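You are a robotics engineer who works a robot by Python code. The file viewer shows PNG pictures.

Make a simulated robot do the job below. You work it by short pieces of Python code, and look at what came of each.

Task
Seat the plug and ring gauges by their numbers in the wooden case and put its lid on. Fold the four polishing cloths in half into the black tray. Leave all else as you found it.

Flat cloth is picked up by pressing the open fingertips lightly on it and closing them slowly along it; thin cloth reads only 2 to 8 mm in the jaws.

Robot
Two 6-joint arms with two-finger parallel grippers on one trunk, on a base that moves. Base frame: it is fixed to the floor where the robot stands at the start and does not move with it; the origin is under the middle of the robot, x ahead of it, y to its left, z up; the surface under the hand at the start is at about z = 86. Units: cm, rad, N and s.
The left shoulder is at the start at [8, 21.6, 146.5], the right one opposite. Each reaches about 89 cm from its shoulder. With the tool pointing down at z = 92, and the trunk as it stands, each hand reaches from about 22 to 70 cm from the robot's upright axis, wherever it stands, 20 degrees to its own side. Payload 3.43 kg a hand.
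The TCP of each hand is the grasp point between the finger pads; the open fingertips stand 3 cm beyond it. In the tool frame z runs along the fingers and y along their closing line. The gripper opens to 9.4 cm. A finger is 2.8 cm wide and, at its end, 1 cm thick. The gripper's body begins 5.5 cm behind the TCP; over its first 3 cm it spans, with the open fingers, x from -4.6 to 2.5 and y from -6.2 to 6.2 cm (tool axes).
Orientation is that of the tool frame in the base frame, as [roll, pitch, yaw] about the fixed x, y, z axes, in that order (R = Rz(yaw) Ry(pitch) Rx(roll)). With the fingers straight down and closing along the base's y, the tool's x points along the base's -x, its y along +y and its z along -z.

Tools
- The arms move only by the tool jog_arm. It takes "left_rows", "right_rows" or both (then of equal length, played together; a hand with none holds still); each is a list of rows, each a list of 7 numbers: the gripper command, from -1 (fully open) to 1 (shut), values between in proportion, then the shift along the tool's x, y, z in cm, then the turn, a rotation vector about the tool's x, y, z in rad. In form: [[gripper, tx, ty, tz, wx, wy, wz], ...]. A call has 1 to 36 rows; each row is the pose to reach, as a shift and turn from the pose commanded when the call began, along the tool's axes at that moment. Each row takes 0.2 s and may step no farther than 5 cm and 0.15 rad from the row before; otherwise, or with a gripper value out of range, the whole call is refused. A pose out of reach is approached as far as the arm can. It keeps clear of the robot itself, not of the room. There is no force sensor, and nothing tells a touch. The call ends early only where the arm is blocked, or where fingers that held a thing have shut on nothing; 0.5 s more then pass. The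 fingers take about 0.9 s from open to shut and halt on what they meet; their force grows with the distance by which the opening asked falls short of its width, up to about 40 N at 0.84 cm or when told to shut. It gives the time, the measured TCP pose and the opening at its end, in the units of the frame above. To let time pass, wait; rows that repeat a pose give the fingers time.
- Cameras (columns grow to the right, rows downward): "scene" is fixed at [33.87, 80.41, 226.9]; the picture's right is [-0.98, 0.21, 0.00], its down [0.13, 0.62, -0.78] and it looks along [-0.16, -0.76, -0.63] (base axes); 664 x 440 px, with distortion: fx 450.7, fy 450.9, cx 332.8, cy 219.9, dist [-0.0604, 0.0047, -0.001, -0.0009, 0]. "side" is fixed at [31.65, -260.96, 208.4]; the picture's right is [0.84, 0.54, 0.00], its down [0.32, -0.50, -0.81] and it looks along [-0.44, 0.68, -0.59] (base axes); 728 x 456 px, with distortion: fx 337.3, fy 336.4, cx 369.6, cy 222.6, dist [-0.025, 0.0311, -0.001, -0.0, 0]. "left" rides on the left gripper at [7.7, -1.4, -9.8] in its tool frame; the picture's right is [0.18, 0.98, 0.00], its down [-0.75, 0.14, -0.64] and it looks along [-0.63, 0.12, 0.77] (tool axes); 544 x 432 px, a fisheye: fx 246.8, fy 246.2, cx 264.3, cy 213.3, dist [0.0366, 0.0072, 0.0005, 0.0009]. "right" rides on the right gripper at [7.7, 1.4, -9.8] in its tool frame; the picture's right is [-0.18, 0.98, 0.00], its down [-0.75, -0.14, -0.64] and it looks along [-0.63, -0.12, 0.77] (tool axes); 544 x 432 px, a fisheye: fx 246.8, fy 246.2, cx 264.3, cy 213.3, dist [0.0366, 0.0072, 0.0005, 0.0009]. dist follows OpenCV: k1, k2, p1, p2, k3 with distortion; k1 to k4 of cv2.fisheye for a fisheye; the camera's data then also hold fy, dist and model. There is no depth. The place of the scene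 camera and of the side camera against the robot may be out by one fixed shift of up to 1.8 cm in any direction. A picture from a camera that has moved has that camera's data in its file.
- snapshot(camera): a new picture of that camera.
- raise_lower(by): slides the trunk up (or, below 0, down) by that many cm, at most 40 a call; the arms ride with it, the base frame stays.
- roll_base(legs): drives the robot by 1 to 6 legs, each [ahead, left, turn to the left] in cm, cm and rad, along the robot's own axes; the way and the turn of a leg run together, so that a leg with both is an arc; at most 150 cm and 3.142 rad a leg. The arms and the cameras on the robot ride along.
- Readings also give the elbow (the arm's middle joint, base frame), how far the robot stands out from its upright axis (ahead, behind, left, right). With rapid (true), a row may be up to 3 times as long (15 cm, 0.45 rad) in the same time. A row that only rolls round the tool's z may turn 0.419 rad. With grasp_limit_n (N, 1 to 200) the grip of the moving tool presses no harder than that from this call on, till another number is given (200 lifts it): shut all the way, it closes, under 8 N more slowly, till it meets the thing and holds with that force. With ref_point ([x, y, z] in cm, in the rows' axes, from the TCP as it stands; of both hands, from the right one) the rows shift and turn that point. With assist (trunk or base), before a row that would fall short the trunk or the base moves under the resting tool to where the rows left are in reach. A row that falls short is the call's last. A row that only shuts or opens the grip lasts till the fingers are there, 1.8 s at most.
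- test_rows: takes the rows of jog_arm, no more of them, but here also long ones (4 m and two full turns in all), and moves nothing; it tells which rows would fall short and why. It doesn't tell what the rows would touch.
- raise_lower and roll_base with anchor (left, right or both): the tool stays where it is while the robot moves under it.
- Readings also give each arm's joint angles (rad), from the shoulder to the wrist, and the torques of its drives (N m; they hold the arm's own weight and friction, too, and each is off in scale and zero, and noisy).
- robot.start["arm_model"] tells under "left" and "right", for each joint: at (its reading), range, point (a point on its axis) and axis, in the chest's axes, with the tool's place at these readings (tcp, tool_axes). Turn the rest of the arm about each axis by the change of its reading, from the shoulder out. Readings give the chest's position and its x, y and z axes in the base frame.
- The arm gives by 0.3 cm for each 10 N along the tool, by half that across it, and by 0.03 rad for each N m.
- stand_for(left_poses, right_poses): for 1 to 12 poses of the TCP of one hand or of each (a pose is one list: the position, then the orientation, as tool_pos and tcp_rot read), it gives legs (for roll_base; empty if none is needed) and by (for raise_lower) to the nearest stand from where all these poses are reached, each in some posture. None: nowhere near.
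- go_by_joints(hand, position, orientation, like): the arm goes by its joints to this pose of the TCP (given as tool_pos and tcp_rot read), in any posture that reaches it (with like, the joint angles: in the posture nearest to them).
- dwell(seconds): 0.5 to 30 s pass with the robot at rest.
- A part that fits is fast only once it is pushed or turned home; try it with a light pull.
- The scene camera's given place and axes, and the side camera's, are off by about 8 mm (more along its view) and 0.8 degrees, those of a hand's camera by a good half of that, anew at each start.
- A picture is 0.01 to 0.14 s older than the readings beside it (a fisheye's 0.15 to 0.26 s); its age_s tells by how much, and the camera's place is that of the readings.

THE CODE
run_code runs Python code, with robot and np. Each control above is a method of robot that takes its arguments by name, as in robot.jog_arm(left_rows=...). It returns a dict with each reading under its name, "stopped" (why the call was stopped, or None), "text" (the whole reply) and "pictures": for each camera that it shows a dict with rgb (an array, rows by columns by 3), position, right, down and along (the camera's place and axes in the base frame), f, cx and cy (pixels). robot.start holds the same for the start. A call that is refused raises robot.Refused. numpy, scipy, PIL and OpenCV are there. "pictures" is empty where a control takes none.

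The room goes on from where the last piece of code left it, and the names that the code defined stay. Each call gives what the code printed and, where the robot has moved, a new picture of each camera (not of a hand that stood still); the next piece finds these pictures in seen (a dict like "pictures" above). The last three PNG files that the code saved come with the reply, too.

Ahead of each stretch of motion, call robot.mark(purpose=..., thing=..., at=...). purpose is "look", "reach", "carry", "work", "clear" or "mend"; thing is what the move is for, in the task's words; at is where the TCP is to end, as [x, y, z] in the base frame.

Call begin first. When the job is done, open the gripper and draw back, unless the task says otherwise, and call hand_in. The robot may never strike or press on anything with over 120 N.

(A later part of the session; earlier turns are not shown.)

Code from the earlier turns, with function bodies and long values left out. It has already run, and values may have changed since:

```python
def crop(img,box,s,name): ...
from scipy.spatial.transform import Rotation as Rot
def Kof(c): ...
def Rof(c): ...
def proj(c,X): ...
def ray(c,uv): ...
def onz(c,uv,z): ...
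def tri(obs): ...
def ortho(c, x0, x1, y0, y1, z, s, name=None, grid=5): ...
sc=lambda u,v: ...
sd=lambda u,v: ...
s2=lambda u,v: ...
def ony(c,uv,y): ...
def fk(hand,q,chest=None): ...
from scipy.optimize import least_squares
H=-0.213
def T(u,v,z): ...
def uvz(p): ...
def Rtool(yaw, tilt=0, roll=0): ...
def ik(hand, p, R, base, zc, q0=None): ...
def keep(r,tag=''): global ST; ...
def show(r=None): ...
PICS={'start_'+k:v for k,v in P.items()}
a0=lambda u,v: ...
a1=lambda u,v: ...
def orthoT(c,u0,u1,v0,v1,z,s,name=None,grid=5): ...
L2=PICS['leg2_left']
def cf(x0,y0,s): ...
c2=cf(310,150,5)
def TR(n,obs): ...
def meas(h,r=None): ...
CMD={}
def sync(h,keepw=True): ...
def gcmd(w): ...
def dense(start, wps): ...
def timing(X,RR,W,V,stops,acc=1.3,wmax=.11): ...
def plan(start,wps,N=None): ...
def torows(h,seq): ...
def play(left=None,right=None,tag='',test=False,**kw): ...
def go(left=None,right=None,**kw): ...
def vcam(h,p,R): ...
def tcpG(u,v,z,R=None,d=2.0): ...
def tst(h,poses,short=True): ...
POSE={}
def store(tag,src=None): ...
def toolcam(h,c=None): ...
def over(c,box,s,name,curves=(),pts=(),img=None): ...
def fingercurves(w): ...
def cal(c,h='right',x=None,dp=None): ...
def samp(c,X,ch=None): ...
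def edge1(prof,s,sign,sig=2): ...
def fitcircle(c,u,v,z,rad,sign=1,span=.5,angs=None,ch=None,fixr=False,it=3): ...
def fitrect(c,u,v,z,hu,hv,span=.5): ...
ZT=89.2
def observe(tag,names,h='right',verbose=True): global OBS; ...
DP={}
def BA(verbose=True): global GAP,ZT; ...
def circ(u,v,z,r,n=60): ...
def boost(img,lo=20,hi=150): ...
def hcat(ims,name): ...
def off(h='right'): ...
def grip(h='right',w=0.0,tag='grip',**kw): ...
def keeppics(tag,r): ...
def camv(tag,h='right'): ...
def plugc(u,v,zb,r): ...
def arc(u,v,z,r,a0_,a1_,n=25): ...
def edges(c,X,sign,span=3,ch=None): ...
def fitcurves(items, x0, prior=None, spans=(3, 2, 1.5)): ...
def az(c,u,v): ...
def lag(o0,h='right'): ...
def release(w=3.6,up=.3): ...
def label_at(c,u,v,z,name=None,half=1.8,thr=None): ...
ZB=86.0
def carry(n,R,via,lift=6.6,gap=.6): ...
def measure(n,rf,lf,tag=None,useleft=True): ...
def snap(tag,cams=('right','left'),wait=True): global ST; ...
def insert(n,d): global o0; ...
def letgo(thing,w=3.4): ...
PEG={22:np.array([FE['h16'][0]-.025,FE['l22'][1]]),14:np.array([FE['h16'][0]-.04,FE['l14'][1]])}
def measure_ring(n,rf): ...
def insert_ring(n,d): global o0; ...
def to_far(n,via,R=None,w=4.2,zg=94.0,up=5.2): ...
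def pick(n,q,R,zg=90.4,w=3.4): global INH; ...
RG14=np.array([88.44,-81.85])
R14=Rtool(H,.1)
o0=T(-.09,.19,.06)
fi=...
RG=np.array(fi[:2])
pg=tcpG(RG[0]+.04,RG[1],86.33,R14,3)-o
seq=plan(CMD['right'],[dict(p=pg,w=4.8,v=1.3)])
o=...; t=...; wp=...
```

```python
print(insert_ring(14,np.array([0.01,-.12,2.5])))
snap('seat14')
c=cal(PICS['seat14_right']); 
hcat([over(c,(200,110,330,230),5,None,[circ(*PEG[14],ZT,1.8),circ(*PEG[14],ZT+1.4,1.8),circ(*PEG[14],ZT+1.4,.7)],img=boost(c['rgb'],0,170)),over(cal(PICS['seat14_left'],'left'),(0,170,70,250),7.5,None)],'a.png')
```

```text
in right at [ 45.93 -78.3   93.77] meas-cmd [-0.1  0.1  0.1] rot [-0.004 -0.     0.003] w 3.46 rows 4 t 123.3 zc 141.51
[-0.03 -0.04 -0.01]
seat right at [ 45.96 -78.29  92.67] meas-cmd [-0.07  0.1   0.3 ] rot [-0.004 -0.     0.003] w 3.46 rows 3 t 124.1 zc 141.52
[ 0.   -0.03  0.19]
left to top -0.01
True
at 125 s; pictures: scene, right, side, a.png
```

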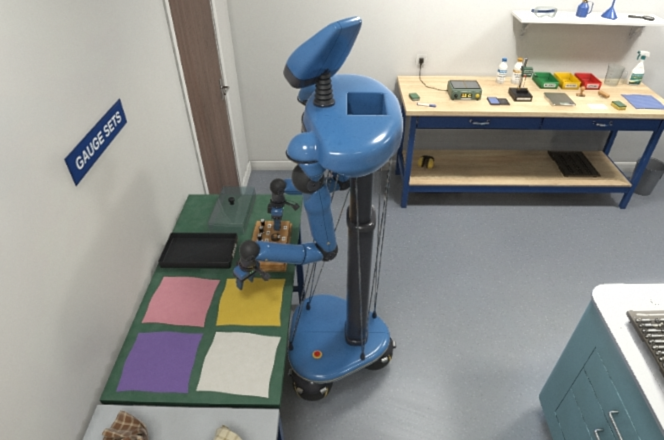

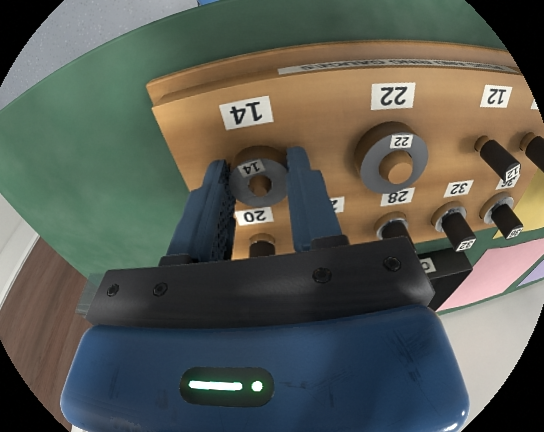

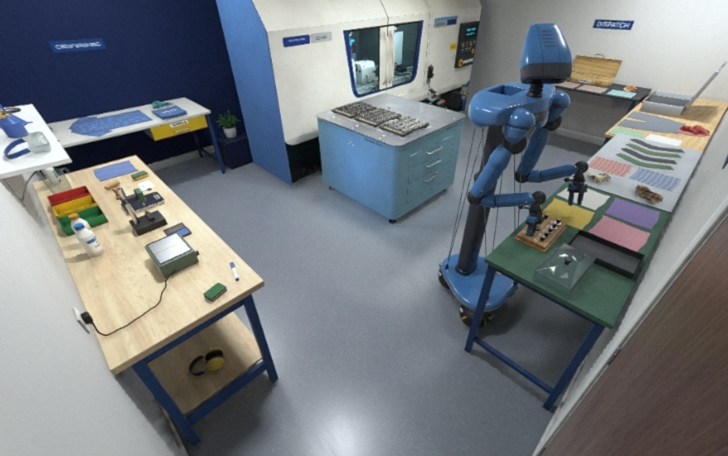

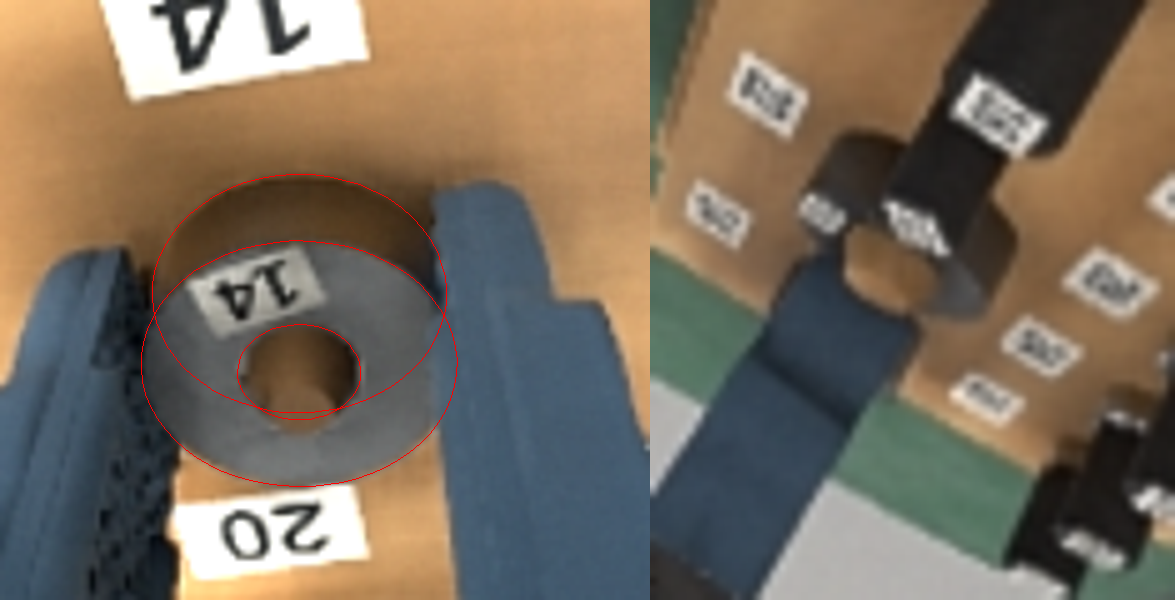

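```python
crop(boost(PICS['pre16_right']['rgb'],30,150),(90,150,460,280),3.6,'a.png')
crop(boost(PICS['pre28_right']['rgb'],30,170),(120,0,544,130),3.2,'b.png')
hcat([over(cal(PICS['hov32_right']),(0,190,200,310),4,None,img=boost(PICS['hov32_right']['rgb'],20,170)),over(cal(PICS['seat36_right']),(20,290,90,360),7,None,img=boost(PICS['seat36_right']['rgb'],0,170))],'c.png')
```

```text
at 125 s; pictures: a.png, b.png, c.png
```

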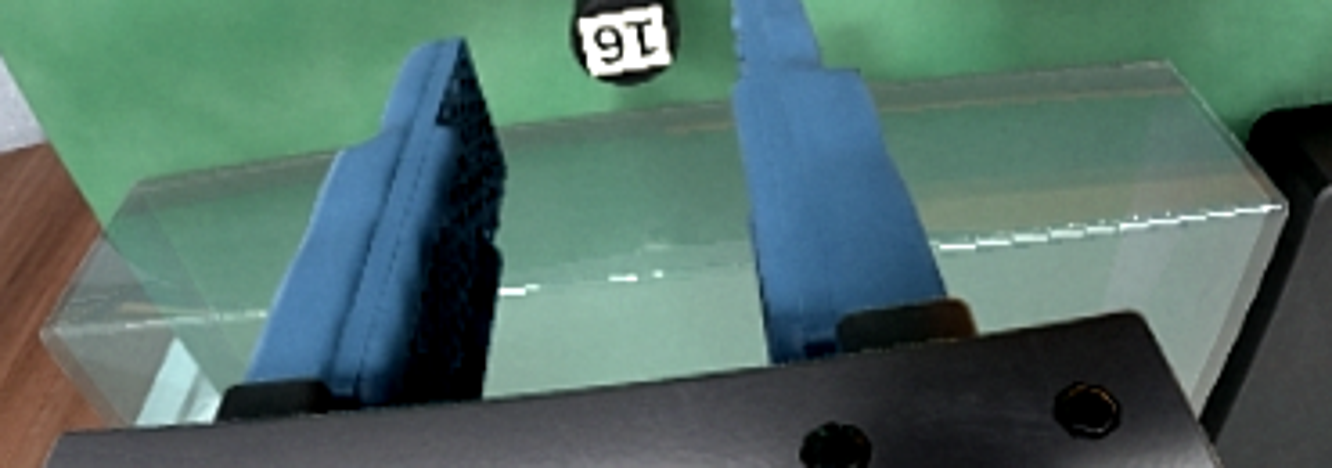

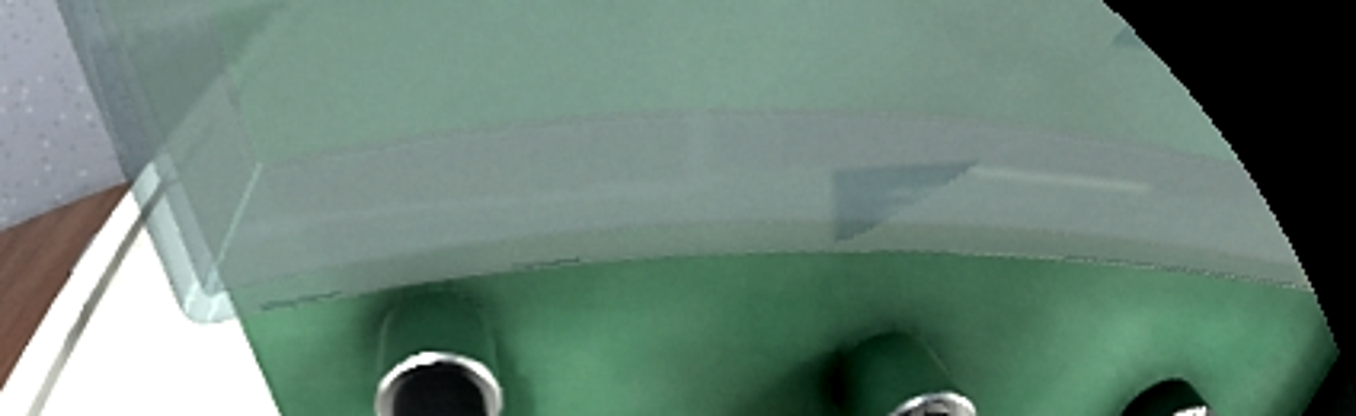

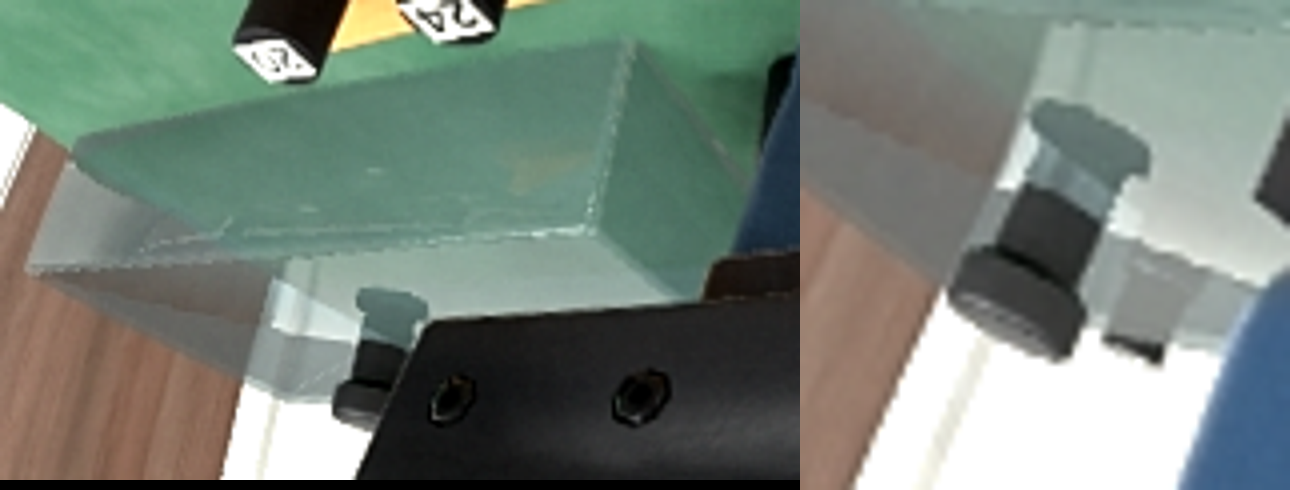

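```python
def cv_(tag,h='right'): return cal(PICS[tag+'_'+h],h,None,DP.get((tag,h)))
p16=cf(90,150,3.6); p28=cf(120,0,3.2); h32=cf(0,190,4)
LIDOBS=[(cv_('pre16'),p16(1170,61),(-1,1,0)),(cv_('pre16'),p16(1288,205),(-1,1,1)),(cv_('pre16'),p16(137,182),(-1,-1,0)),(cv_('pre16'),p16(41,332),(-1,-1,1)),
 (cv_('pre28'),p28(188,324),(1,-1,1)),(cv_('hov32'),h32(634,37),(-1,1,0)),(cv_('hov32'),h32(594,232),(-1,1,1)),(cv_('hov32'),h32(76,138),(-1,-1,0)),(cv_('hov32'),h32(25,271),(-1,-1,1)),(cv_('hov32'),h32(284,402),(1,-1,1)),
 (cv_('leg2'),c2(1040,72),(-1,1,0)),(cv_('leg2'),c2(85,158),(-1,-1,0))]
def boxpt(x,s):
    cu,cv,an,a,b,h=x; ca,sa=np.cos(an),np.sin(an)
    return T(cu+s[0]*a*ca-s[1]*b*sa,cv+s[0]*a*sa+s[1]*b*ca,86+s[2]*h)
r=least_squares(lambda x:np.concatenate([proj(c,boxpt(x,s))[0]-uv for c,uv,s in LIDOBS]),[70.4,-92.8,0,8.8,15.8,6.3],loss='soft_l1'); LID=r.x; print('lid',LID.round(3),r.fun.round(1))
def boxcurves(x,z0=0):
    out=[]
    for k in (0,1):
        cs=[boxpt(x,(a,b,k))+[0,0,z0] for a,b in ((-1,-1),(-1,1),(1,1),(1,-1),(-1,-1))]
        out+= [np.linspace(cs[i],cs[i+1],20) for i in range(4)]
    return out
k36=cf(20,290,7)
TR('knob top',[(cv_('seat36'),k36(1010-800,322)),(cv_('leg2'),c2(742,594)),(cv_('start'),a0(27,917))])
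TR('knob base',[(cv_('seat36'),k36(1062-800,207)),(cv_('leg2'),c2(697,520))])
# case
g=cf(345,30,5); c=cv_('pre36')
print('top NR',uvz(onz(c,g(232,153),ZT)).round(2),'top FR',uvz(onz(c,g(166,1003),ZT)).round(2))
c=cv_('leg1'); print('top NL',uvz(onz(c,a1(1257,144),ZT)).round(2),'FL',uvz(onz(c,a1(1120,610),ZT)).round(2),'FR',uvz(onz(c,a1(243,746),ZT)).round(2),'NR',uvz(onz(c,a1(84,243),ZT)).round(2))
for z in (86.6,86.8,87.0,87.2): print(z,'step foot NR',uvz(onz(cv_('pre36'),g(170,140),z)).round(2),'plate NR',uvz(onz(cv_('pre36'),g(103,76),z)).round(2))
over(cv_('pre16'),(90,150,460,280),3.6,'a.png',boxcurves(LID),img=boost(PICS['pre16_right']['rgb'],30,150))
over(cv_('leg2','left'),(0,0,200,220),5,'b.png',boxcurves(LID),img=boost(L2['rgb'],30,150))
```

```text
lid [ 70.241 -92.839  -0.042   8.389  15.445   6.424] [-0.2  0.6  0.1  0.2 -1.3  0.5 -0.7  0.6 -0.  -0.1 -0.1 -0.4 -0.1 -0.6  0.3 -0.2 -0.1 -0.4  1.1 -0.2  0.6  0.2  2.8 -0.2]
knob top [ 70.17 -92.95  95.32] [0.21, 0.1, 0.31]
knob base [ 70.28 -92.91  92.69] [0.15, 0.15]
top NR [ 40.84 -83.29  89.32] top FR [ 56.76 -83.22  89.32]
top NL [ 40.89 -53.43  89.32] FL [ 56.84 -53.24  89.32] FR [ 56.75 -83.28  89.32] NR [ 40.79 -83.21  89.32]
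86.6 step foot NR [ 40.96 -83.04  86.6 ] plate NR [ 39.92 -84.1   86.6 ]
86.8 step foot NR [ 40.93 -83.13  86.8 ] plate NR [ 39.9  -84.18  86.8 ]
87.0 step foot NR [ 40.91 -83.21  87.  ] plate NR [ 39.89 -84.25  87.  ]
87.2 step foot NR [ 40.89 -83.3   87.2 ] plate NR [ 39.88 -84.33  87.2 ]
at 125 s; pictures: a.png, b.png
```

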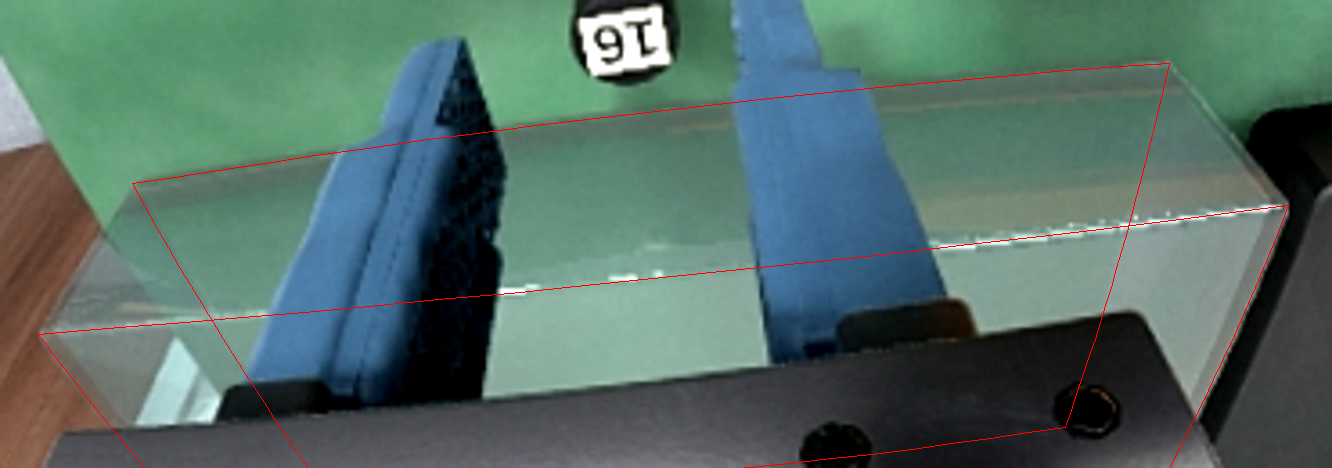

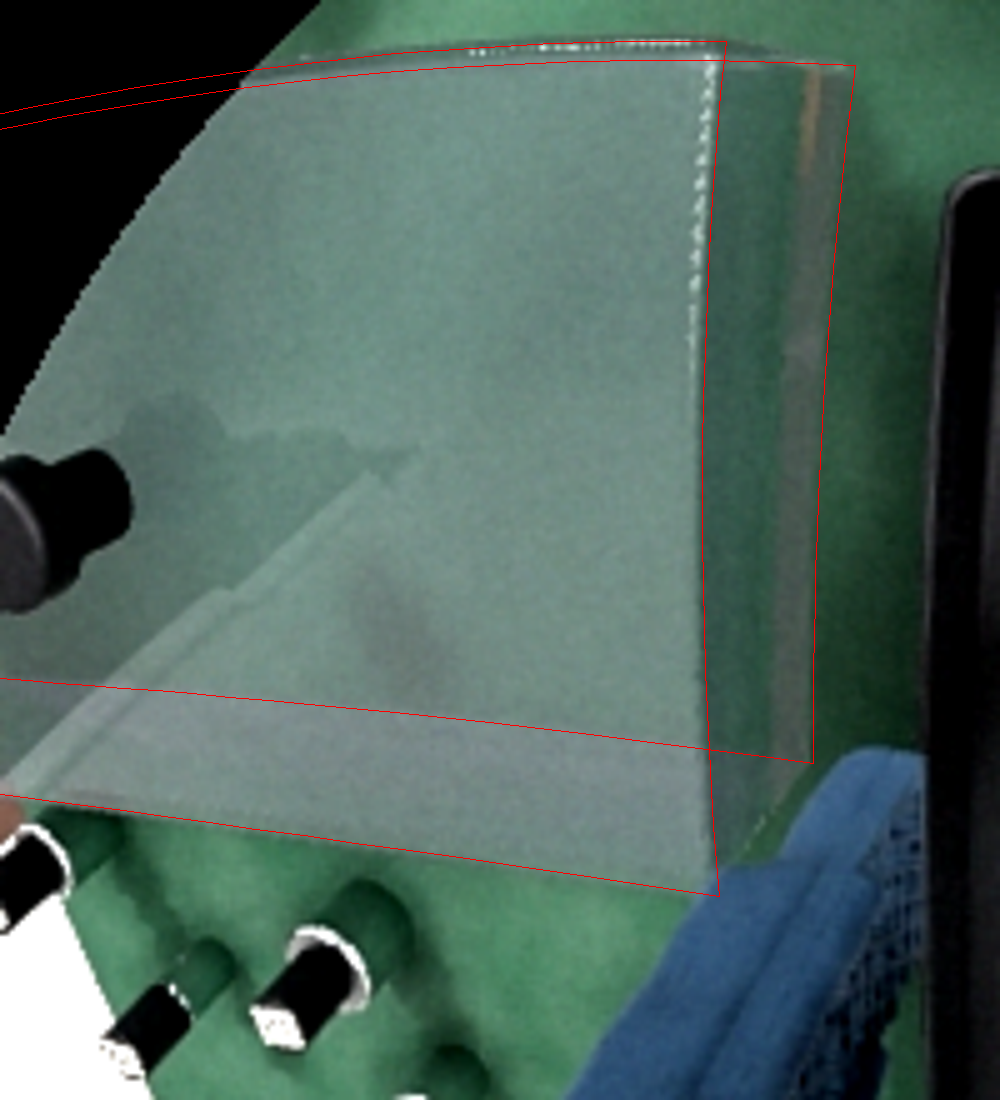

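```python
KN=np.array([70.24,-92.88]); RL=Rtool(H-.042,.15); o0=T(-.08,.17,.07)
wp=[dict(p=CMD['right'][0]+[0,0,5.0],R=Rtool(H,.14),r=1.6,v=2.5),dict(p=T(61,-87.5,99.6),R=Rtool(H-.02,.22),w=4.6,r=6),dict(p=tcpG(*KN,96.7,RL,3)-o0,R=RL,v=2.5)]
t=go(right=wp,test=True)['text']; print(t)
if 'every row' in t:
    letgo('ring gauge 14',4.7)
    robot.mark(purpose='reach',thing='lid of the wooden case',at=list(tcpG(*KN,93.2,RL,3)))
    r=go(right=wp,tag='prelid'); snap('prelid')
    c=cal(PICS['prelid_right'])
    over(c,(0,0,544,300),2.5,'a.png',boxcurves(LID)+[circ(*KN,95.3,1.45),circ(*KN,92.42,.95)],img=boost(c['rgb'],20,160))
```

```text
every row is in reach
rel right at [ 45.96 -78.29  92.75] meas-cmd [-0.07  0.1   0.08] rot [-0.004 -0.     0.003] w 4.75 rows 1 t 125.4 zc 141.51
prelid right at [ 69.77 -92.89  99.71] meas-cmd [-0.1   0.14  0.11] rot [ 0.003 -0.001  0.001] w 4.75 rows 13 t 128.5 zc 141.51
at 129 s; pictures: scene, right, side, a.png
```

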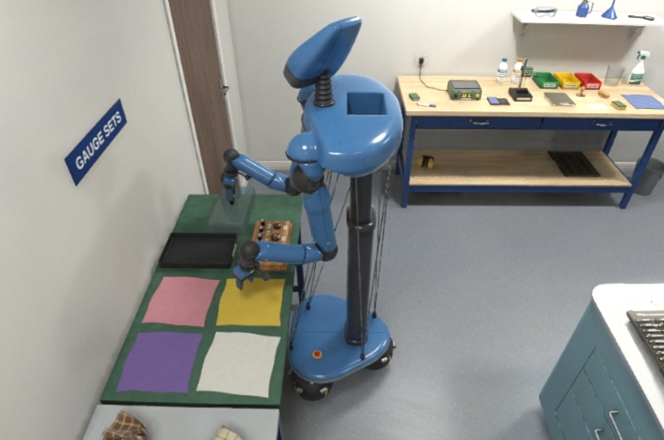

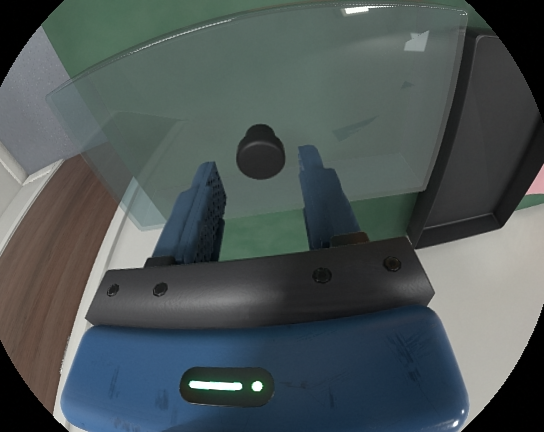

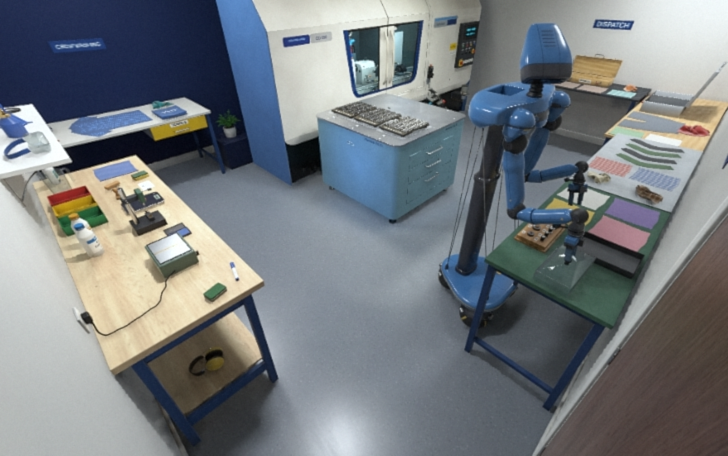

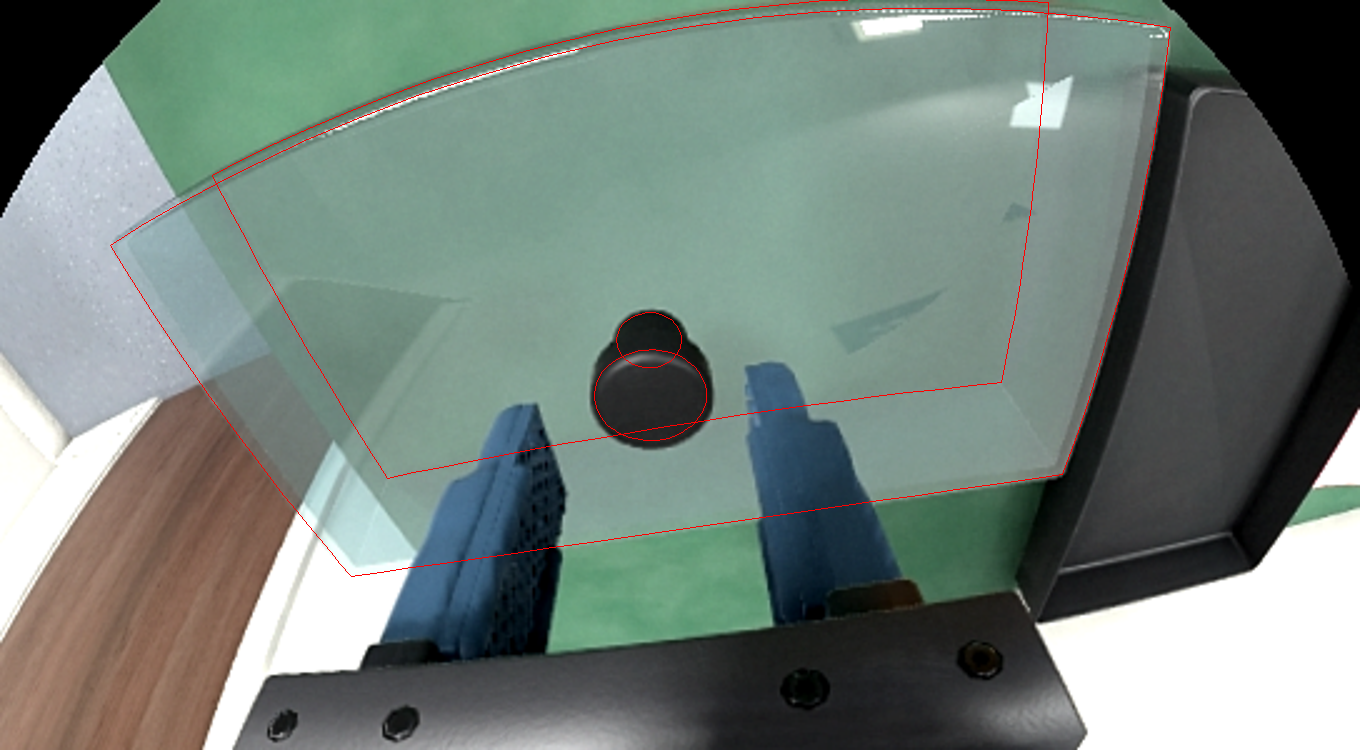

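```python
def seg(x,s0,s1,t0=0,t1=1,n=25,z0=0):
    A=boxpt(x,s0);B=boxpt(x,s1); return np.linspace(A+t0*(B-A),A+t1*(B-A),n)+[0,0,z0]
c=cal(PICS['prelid_right']); c16=cv_('pre16'); c28=cv_('pre28'); c32=cv_('pre32')
its=[(c,lambda x:seg(x,(-1,1,1),(1,1,1),.2,.9),0,None),(c,lambda x:seg(x,(-1,-1,1),(1,-1,1),.05,.35),0,[-1,0,1]),(c,lambda x:seg(x,(-1,-1,1),(1,-1,1),.42,.68),0,[-1,0,1]),
 (c,lambda x:seg(x,(1,-1,1),(1,1,1),.33,.54),0,[.5,0,.5]),(c,lambda x:seg(x,(1,-1,1),(1,1,1),.76,.95),0,[.5,0,.5]),
 (c28,lambda x:seg(x,(1,-1,1),(1,1,1),.15,.8),0,[.5,0,.5]),(c32,lambda x:seg(x,(1,-1,1),(1,1,1),.2,.85),0,[.5,0,.5]),
 (c16,lambda x:seg(x,(-1,-1,0),(-1,1,0),.03,.2),0,[1,-1,0]),(c16,lambda x:seg(x,(-1,-1,0),(-1,1,0),.42,.58),0,[1,-1,0]),(c16,lambda x:seg(x,(-1,-1,0),(-1,1,0),.74,.97),0,[1,-1,0])]
x,rms,E=fitcurves(its,LID,prior=[.2,.2,.02,.2,.2,.2],spans=(2,1.5)); print(x.round(3),rms)
for (cc,fn,_,_),e in zip(its,E): print(np.round(np.median(((proj(cc,fn(x))-e[0])*e[1]).sum(1)),2),end=' ')
LID=x
xk,rms,E=fitcurves([(c,lambda x:arc(x[0],x[1],95.25,x[2],-85,85),-1,None),(c,lambda x:arc(x[0],x[1],92.42,x[3],110,250),-1,None)],[*KN,1.55,1.0],spans=(2,1.5)); print(xk.round(3),rms)
over(c,(220,110,300,190),8,'a.png',[circ(*xk[:2],95.25,xk[2]),circ(*xk[:2],94.3,xk[2]),circ(*xk[:2],92.42,xk[3])],img=boost(c['rgb'],0,140))
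```

```text
[ 70.183 -92.829  -0.039   8.5    15.416   6.494] 0.4512266581308525
0.01 -0.39 0.1 0.0 0.04 -0.02 -0.05 0.03 -0.06 0.05 [ 70.407 -92.889   1.597   1.19 ] 0.29904210553490745
at 129 s; pictures: a.png
```

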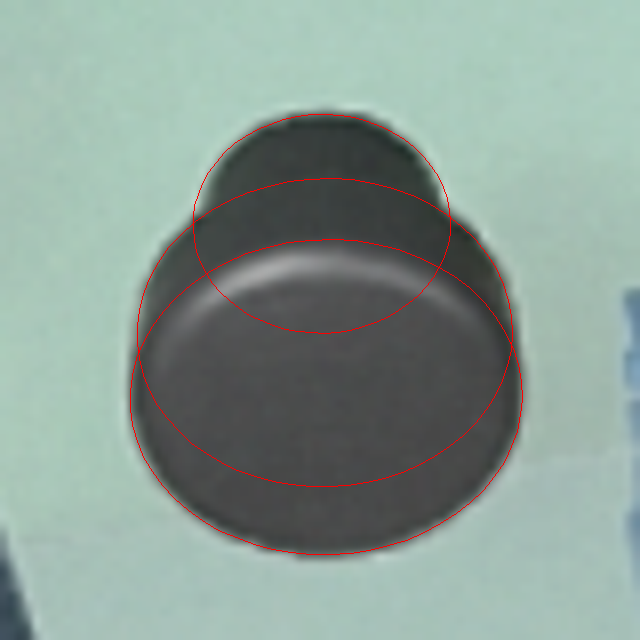

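```python
RL=Rtool(H-.039,.15); o=off(); pg=tcpG(70.22,-92.88,95.0,RL,1.3)-o
robot.mark(purpose='reach',thing='lid of the wooden case',at=list(pg+o))
seq=plan(CMD['right'],[dict(p=pg,R=RL,w=4.3,v=1.4)])
play(right=seq+[[pg,RL,0.0]],tag='glid'); snap('glid',('right',))
c=cal(PICS['glid_right'])
over(c,(0,0,544,300),2.5,'a.png',boxcurves(LID),img=boost(c['rgb'],20,160))
if 2.8<ST['right_width']<3.4:
    robot.mark(purpose='carry',thing='lid of the wooden case',at=list(T(48.6,-68.3,97.5)))
    z0=ST['chest position'][2]
    r=keep(robot.raise_lower(by=8.0,anchor='left'),'up'); show()
    CMD['right'][0]=CMD['right'][0]+[0,0,ST['chest position'][2]-z0]; print(uvz(off()).round(2))
    PICS['uplid_right']=robot.snapshot(camera='right')['pictures']['right']
```

```text
glid right at [ 69.98 -92.86  96.23] meas-cmd [-0.09  0.14  0.12] rot [ 0.004  0.001 -0.002] w 3.1 rows 5 t 131.0 zc 141.51
t 133.3 base uv [ 19.05 -64.49] h -0.225 zc 149.51
  left [ 53.94 -36.89  96.86] [3.14  0.3   2.234] w 4.61
  right [ 70.03 -92.89 104.19] [3.138 0.148 2.887] w 3.1
[-0.04  0.11  0.08]
at 133 s; pictures: scene, right, side, a.png
```

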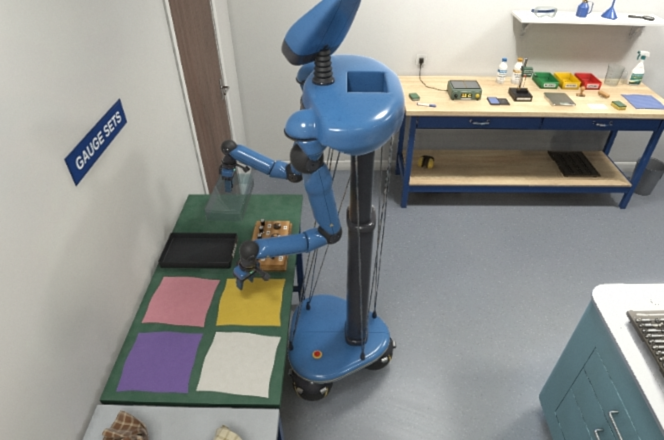

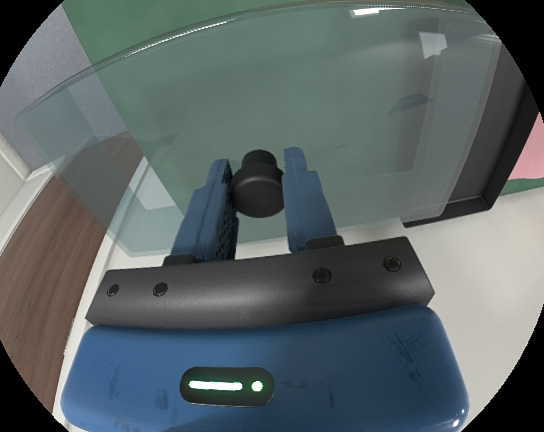

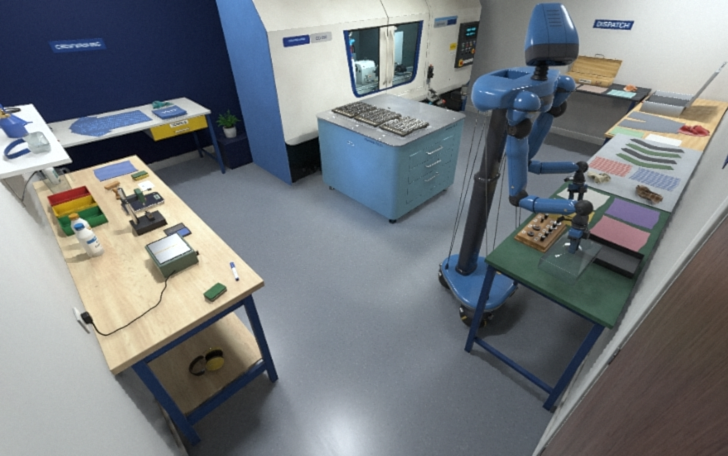

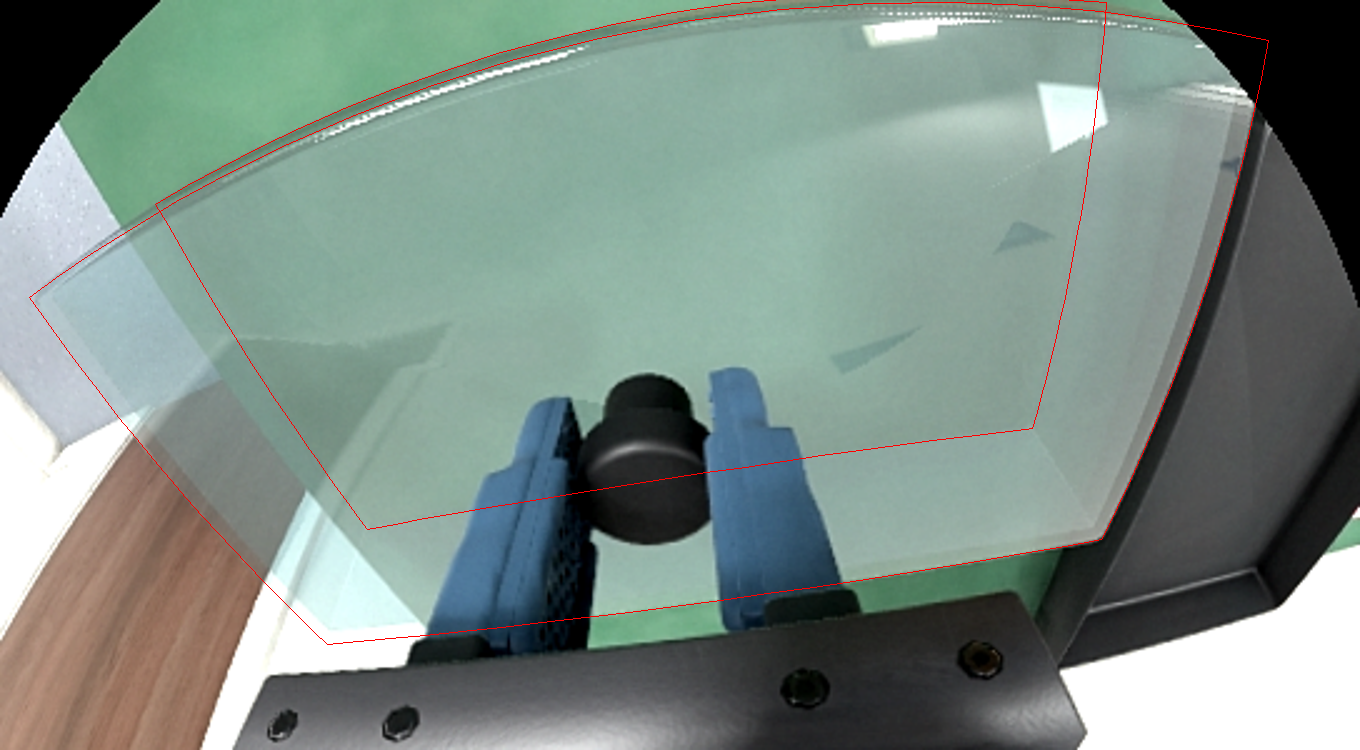

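```python
pgl,Rgl,_=POSE['glid']['right']
LIDT=(Rgl.T@(T(LID[0],LID[1],86)-pgl), Rgl.T@Rot.from_euler('z',H+LID[2]).as_matrix())   # lid (bottom centre) in tool frame
def lidpose(p,R,x=np.zeros(6)):
    Rl=R@LIDT[1]; return p+R@LIDT[0]+Rl@x[:3], Rl@Rot.from_rotvec(x[3:6]).as_matrix()
def lpt(L,s): return L[0]+L[1]@np.array([s[0]*LID[3],s[1]*LID[4],s[2]*LID[5]])
def lseg(L,s0,s1,t0=0,t1=1,n=25):
    A=lpt(L,s0);B=lpt(L,s1); return np.linspace(A+t0*(B-A),A+t1*(B-A),n)
def lcurves(L):
    cs=((-1,-1),(-1,1),(1,1),(1,-1),(-1,-1)); return [lseg(L,(*cs[i],k),(*cs[i+1],k)) for k in (0,1) for i in range(4)]+[lseg(L,(*cs[i],0),(*cs[i],1)) for i in range(4)]
L=lidpose(*meas('right')); c=cal(PICS['uplid_right'])
over(c,(0,0,544,300),2.5,'a.png',lcurves(L),img=boost(c['rgb'],20,160))
BC=np.array([48.84,-68.30]); BY=-.002
def toolfor(cu,cv,zb,yaw=BY):
    Rl=Rot.from_euler('z',H+yaw).as_matrix(); R=Rl@LIDT[1].T; return T(cu,cv,zb)-R@LIDT[0],R
def lidcmd(cu,cv,zb,yaw=BY):
    p,R=toolfor(cu,cv,zb,yaw); return p-off(),R@meas('right')[1].T@CMD['right'][1]
p1,Rl1=lidcmd(*BC,94.0); p2,_=lidcmd(*BC,90.1)
wp=[dict(p=p1,R=Rl1,r=1.2,v=3),dict(p=p2,v=1.4)]
print(go(right=wp,test=True)['text'])
```

```text
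every row is in reach
at 133 s; pictures: scene, side, a.png
```

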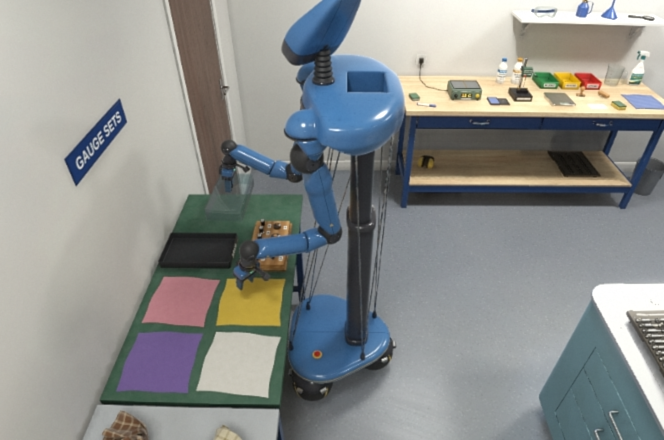

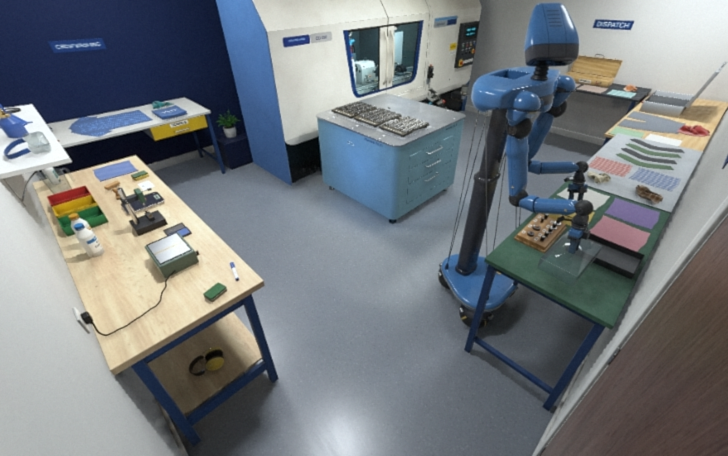

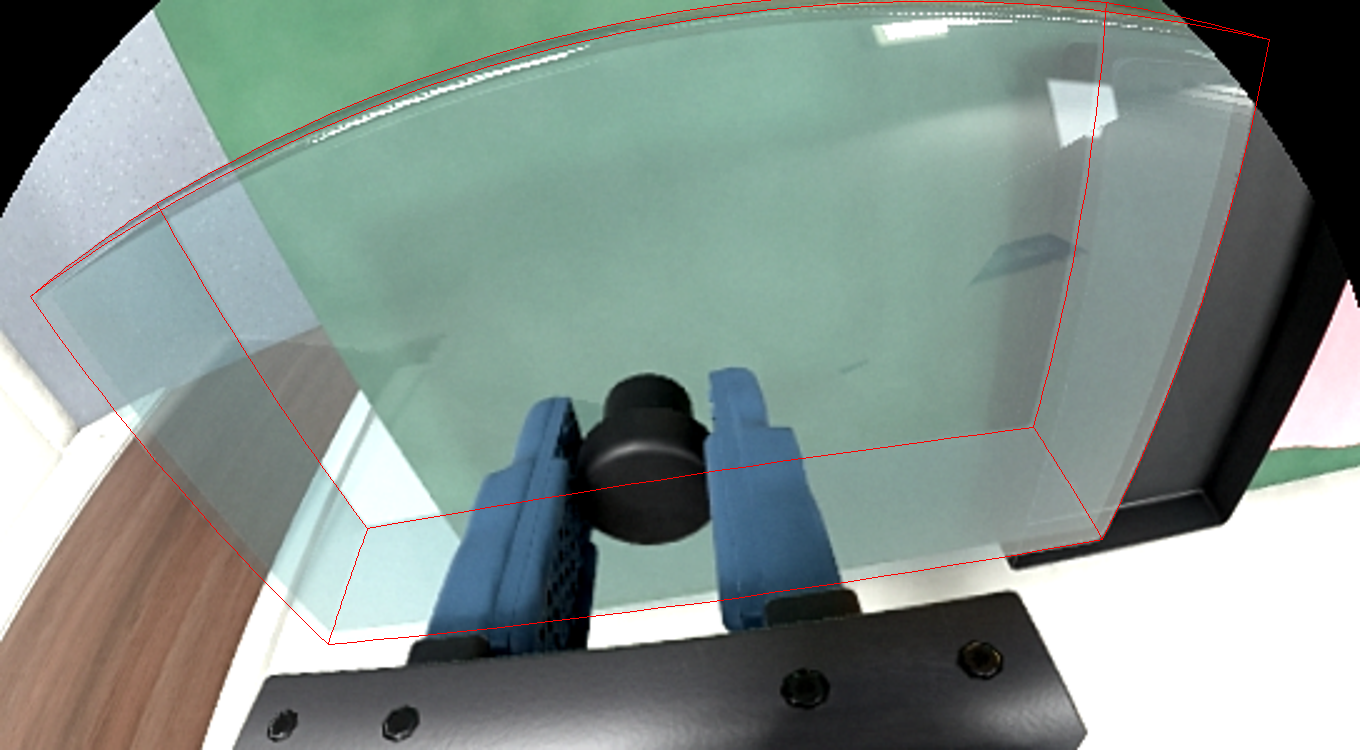

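```python
robot.mark(purpose='carry',thing='lid of the wooden case',at=list(toolfor(*BC,87.2)[0]))
go(right=wp,tag='hovlid'); snap('hovlid')
observe('hovlid',['l16','l12','l22','l14','l20','l24','l36'],verbose=True); BA(False); print(uvz(DP[('hovlid','right')][:3]).round(2),DP[('hovlid','right')][3:].round(4))
L=lidpose(*meas('right')); print(uvz(L[0]).round(2),Rot.from_matrix(Rot.from_euler('z',-H).as_matrix()@L[1]).as_rotvec().round(4))
c=cv_('hovlid'); cl=cal(PICS['hovlid_left'],'left')
over(c,(0,0,544,300),2.5,'a.png',lcurves(L),img=boost(c['rgb'],20,200))
over(cl,(0,60,200,290),5,'b.png',lcurves(L),img=boost(cl['rgb'],10,170))
over(cl,(0,60,200,290),5,'c.png',img=boost(cl['rgb'],10,170))
```

```text
hovlid right at [ 48.57 -68.3  100.32] meas-cmd [-0.1   0.15  0.07] rot [ 0.002 -0.    -0.002] w 3.1 rows 15 t 136.6 zc 149.51
hovlid l16 [ 42.46  -57.102   0.749   1.298] d [0. 0.] 
hovlid l12 [ 42.469 -62.335   0.752   1.475] d [0.02 0.16] BAD
hovlid l22 [ 42.461 -70.298   0.75    1.303] d [ 0.02 -0.01] 
hovlid l14 [ 42.453 -78.303   0.753   1.303] d [ 0.02 -0.01] 
hovlid l20 [ 50.203 -79.537   0.748   1.305] d [ 0.02 -0.03] 
hovlid l24 [ 50.205 -74.324   0.751   1.303] d [ 0.02 -0.01] 
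hovlid l36 [ 50.22  -57.113   0.751   1.304] d [ 0.02 -0.  ] 
[-0.01  0.   -0.01] [ 0.0002  0.0001 -0.0001]
[ 48.79 -68.29  90.1 ] [-0.002   0.     -0.0016]
at 137 s; pictures: scene, right, side, a.png, b.png, c.png
```

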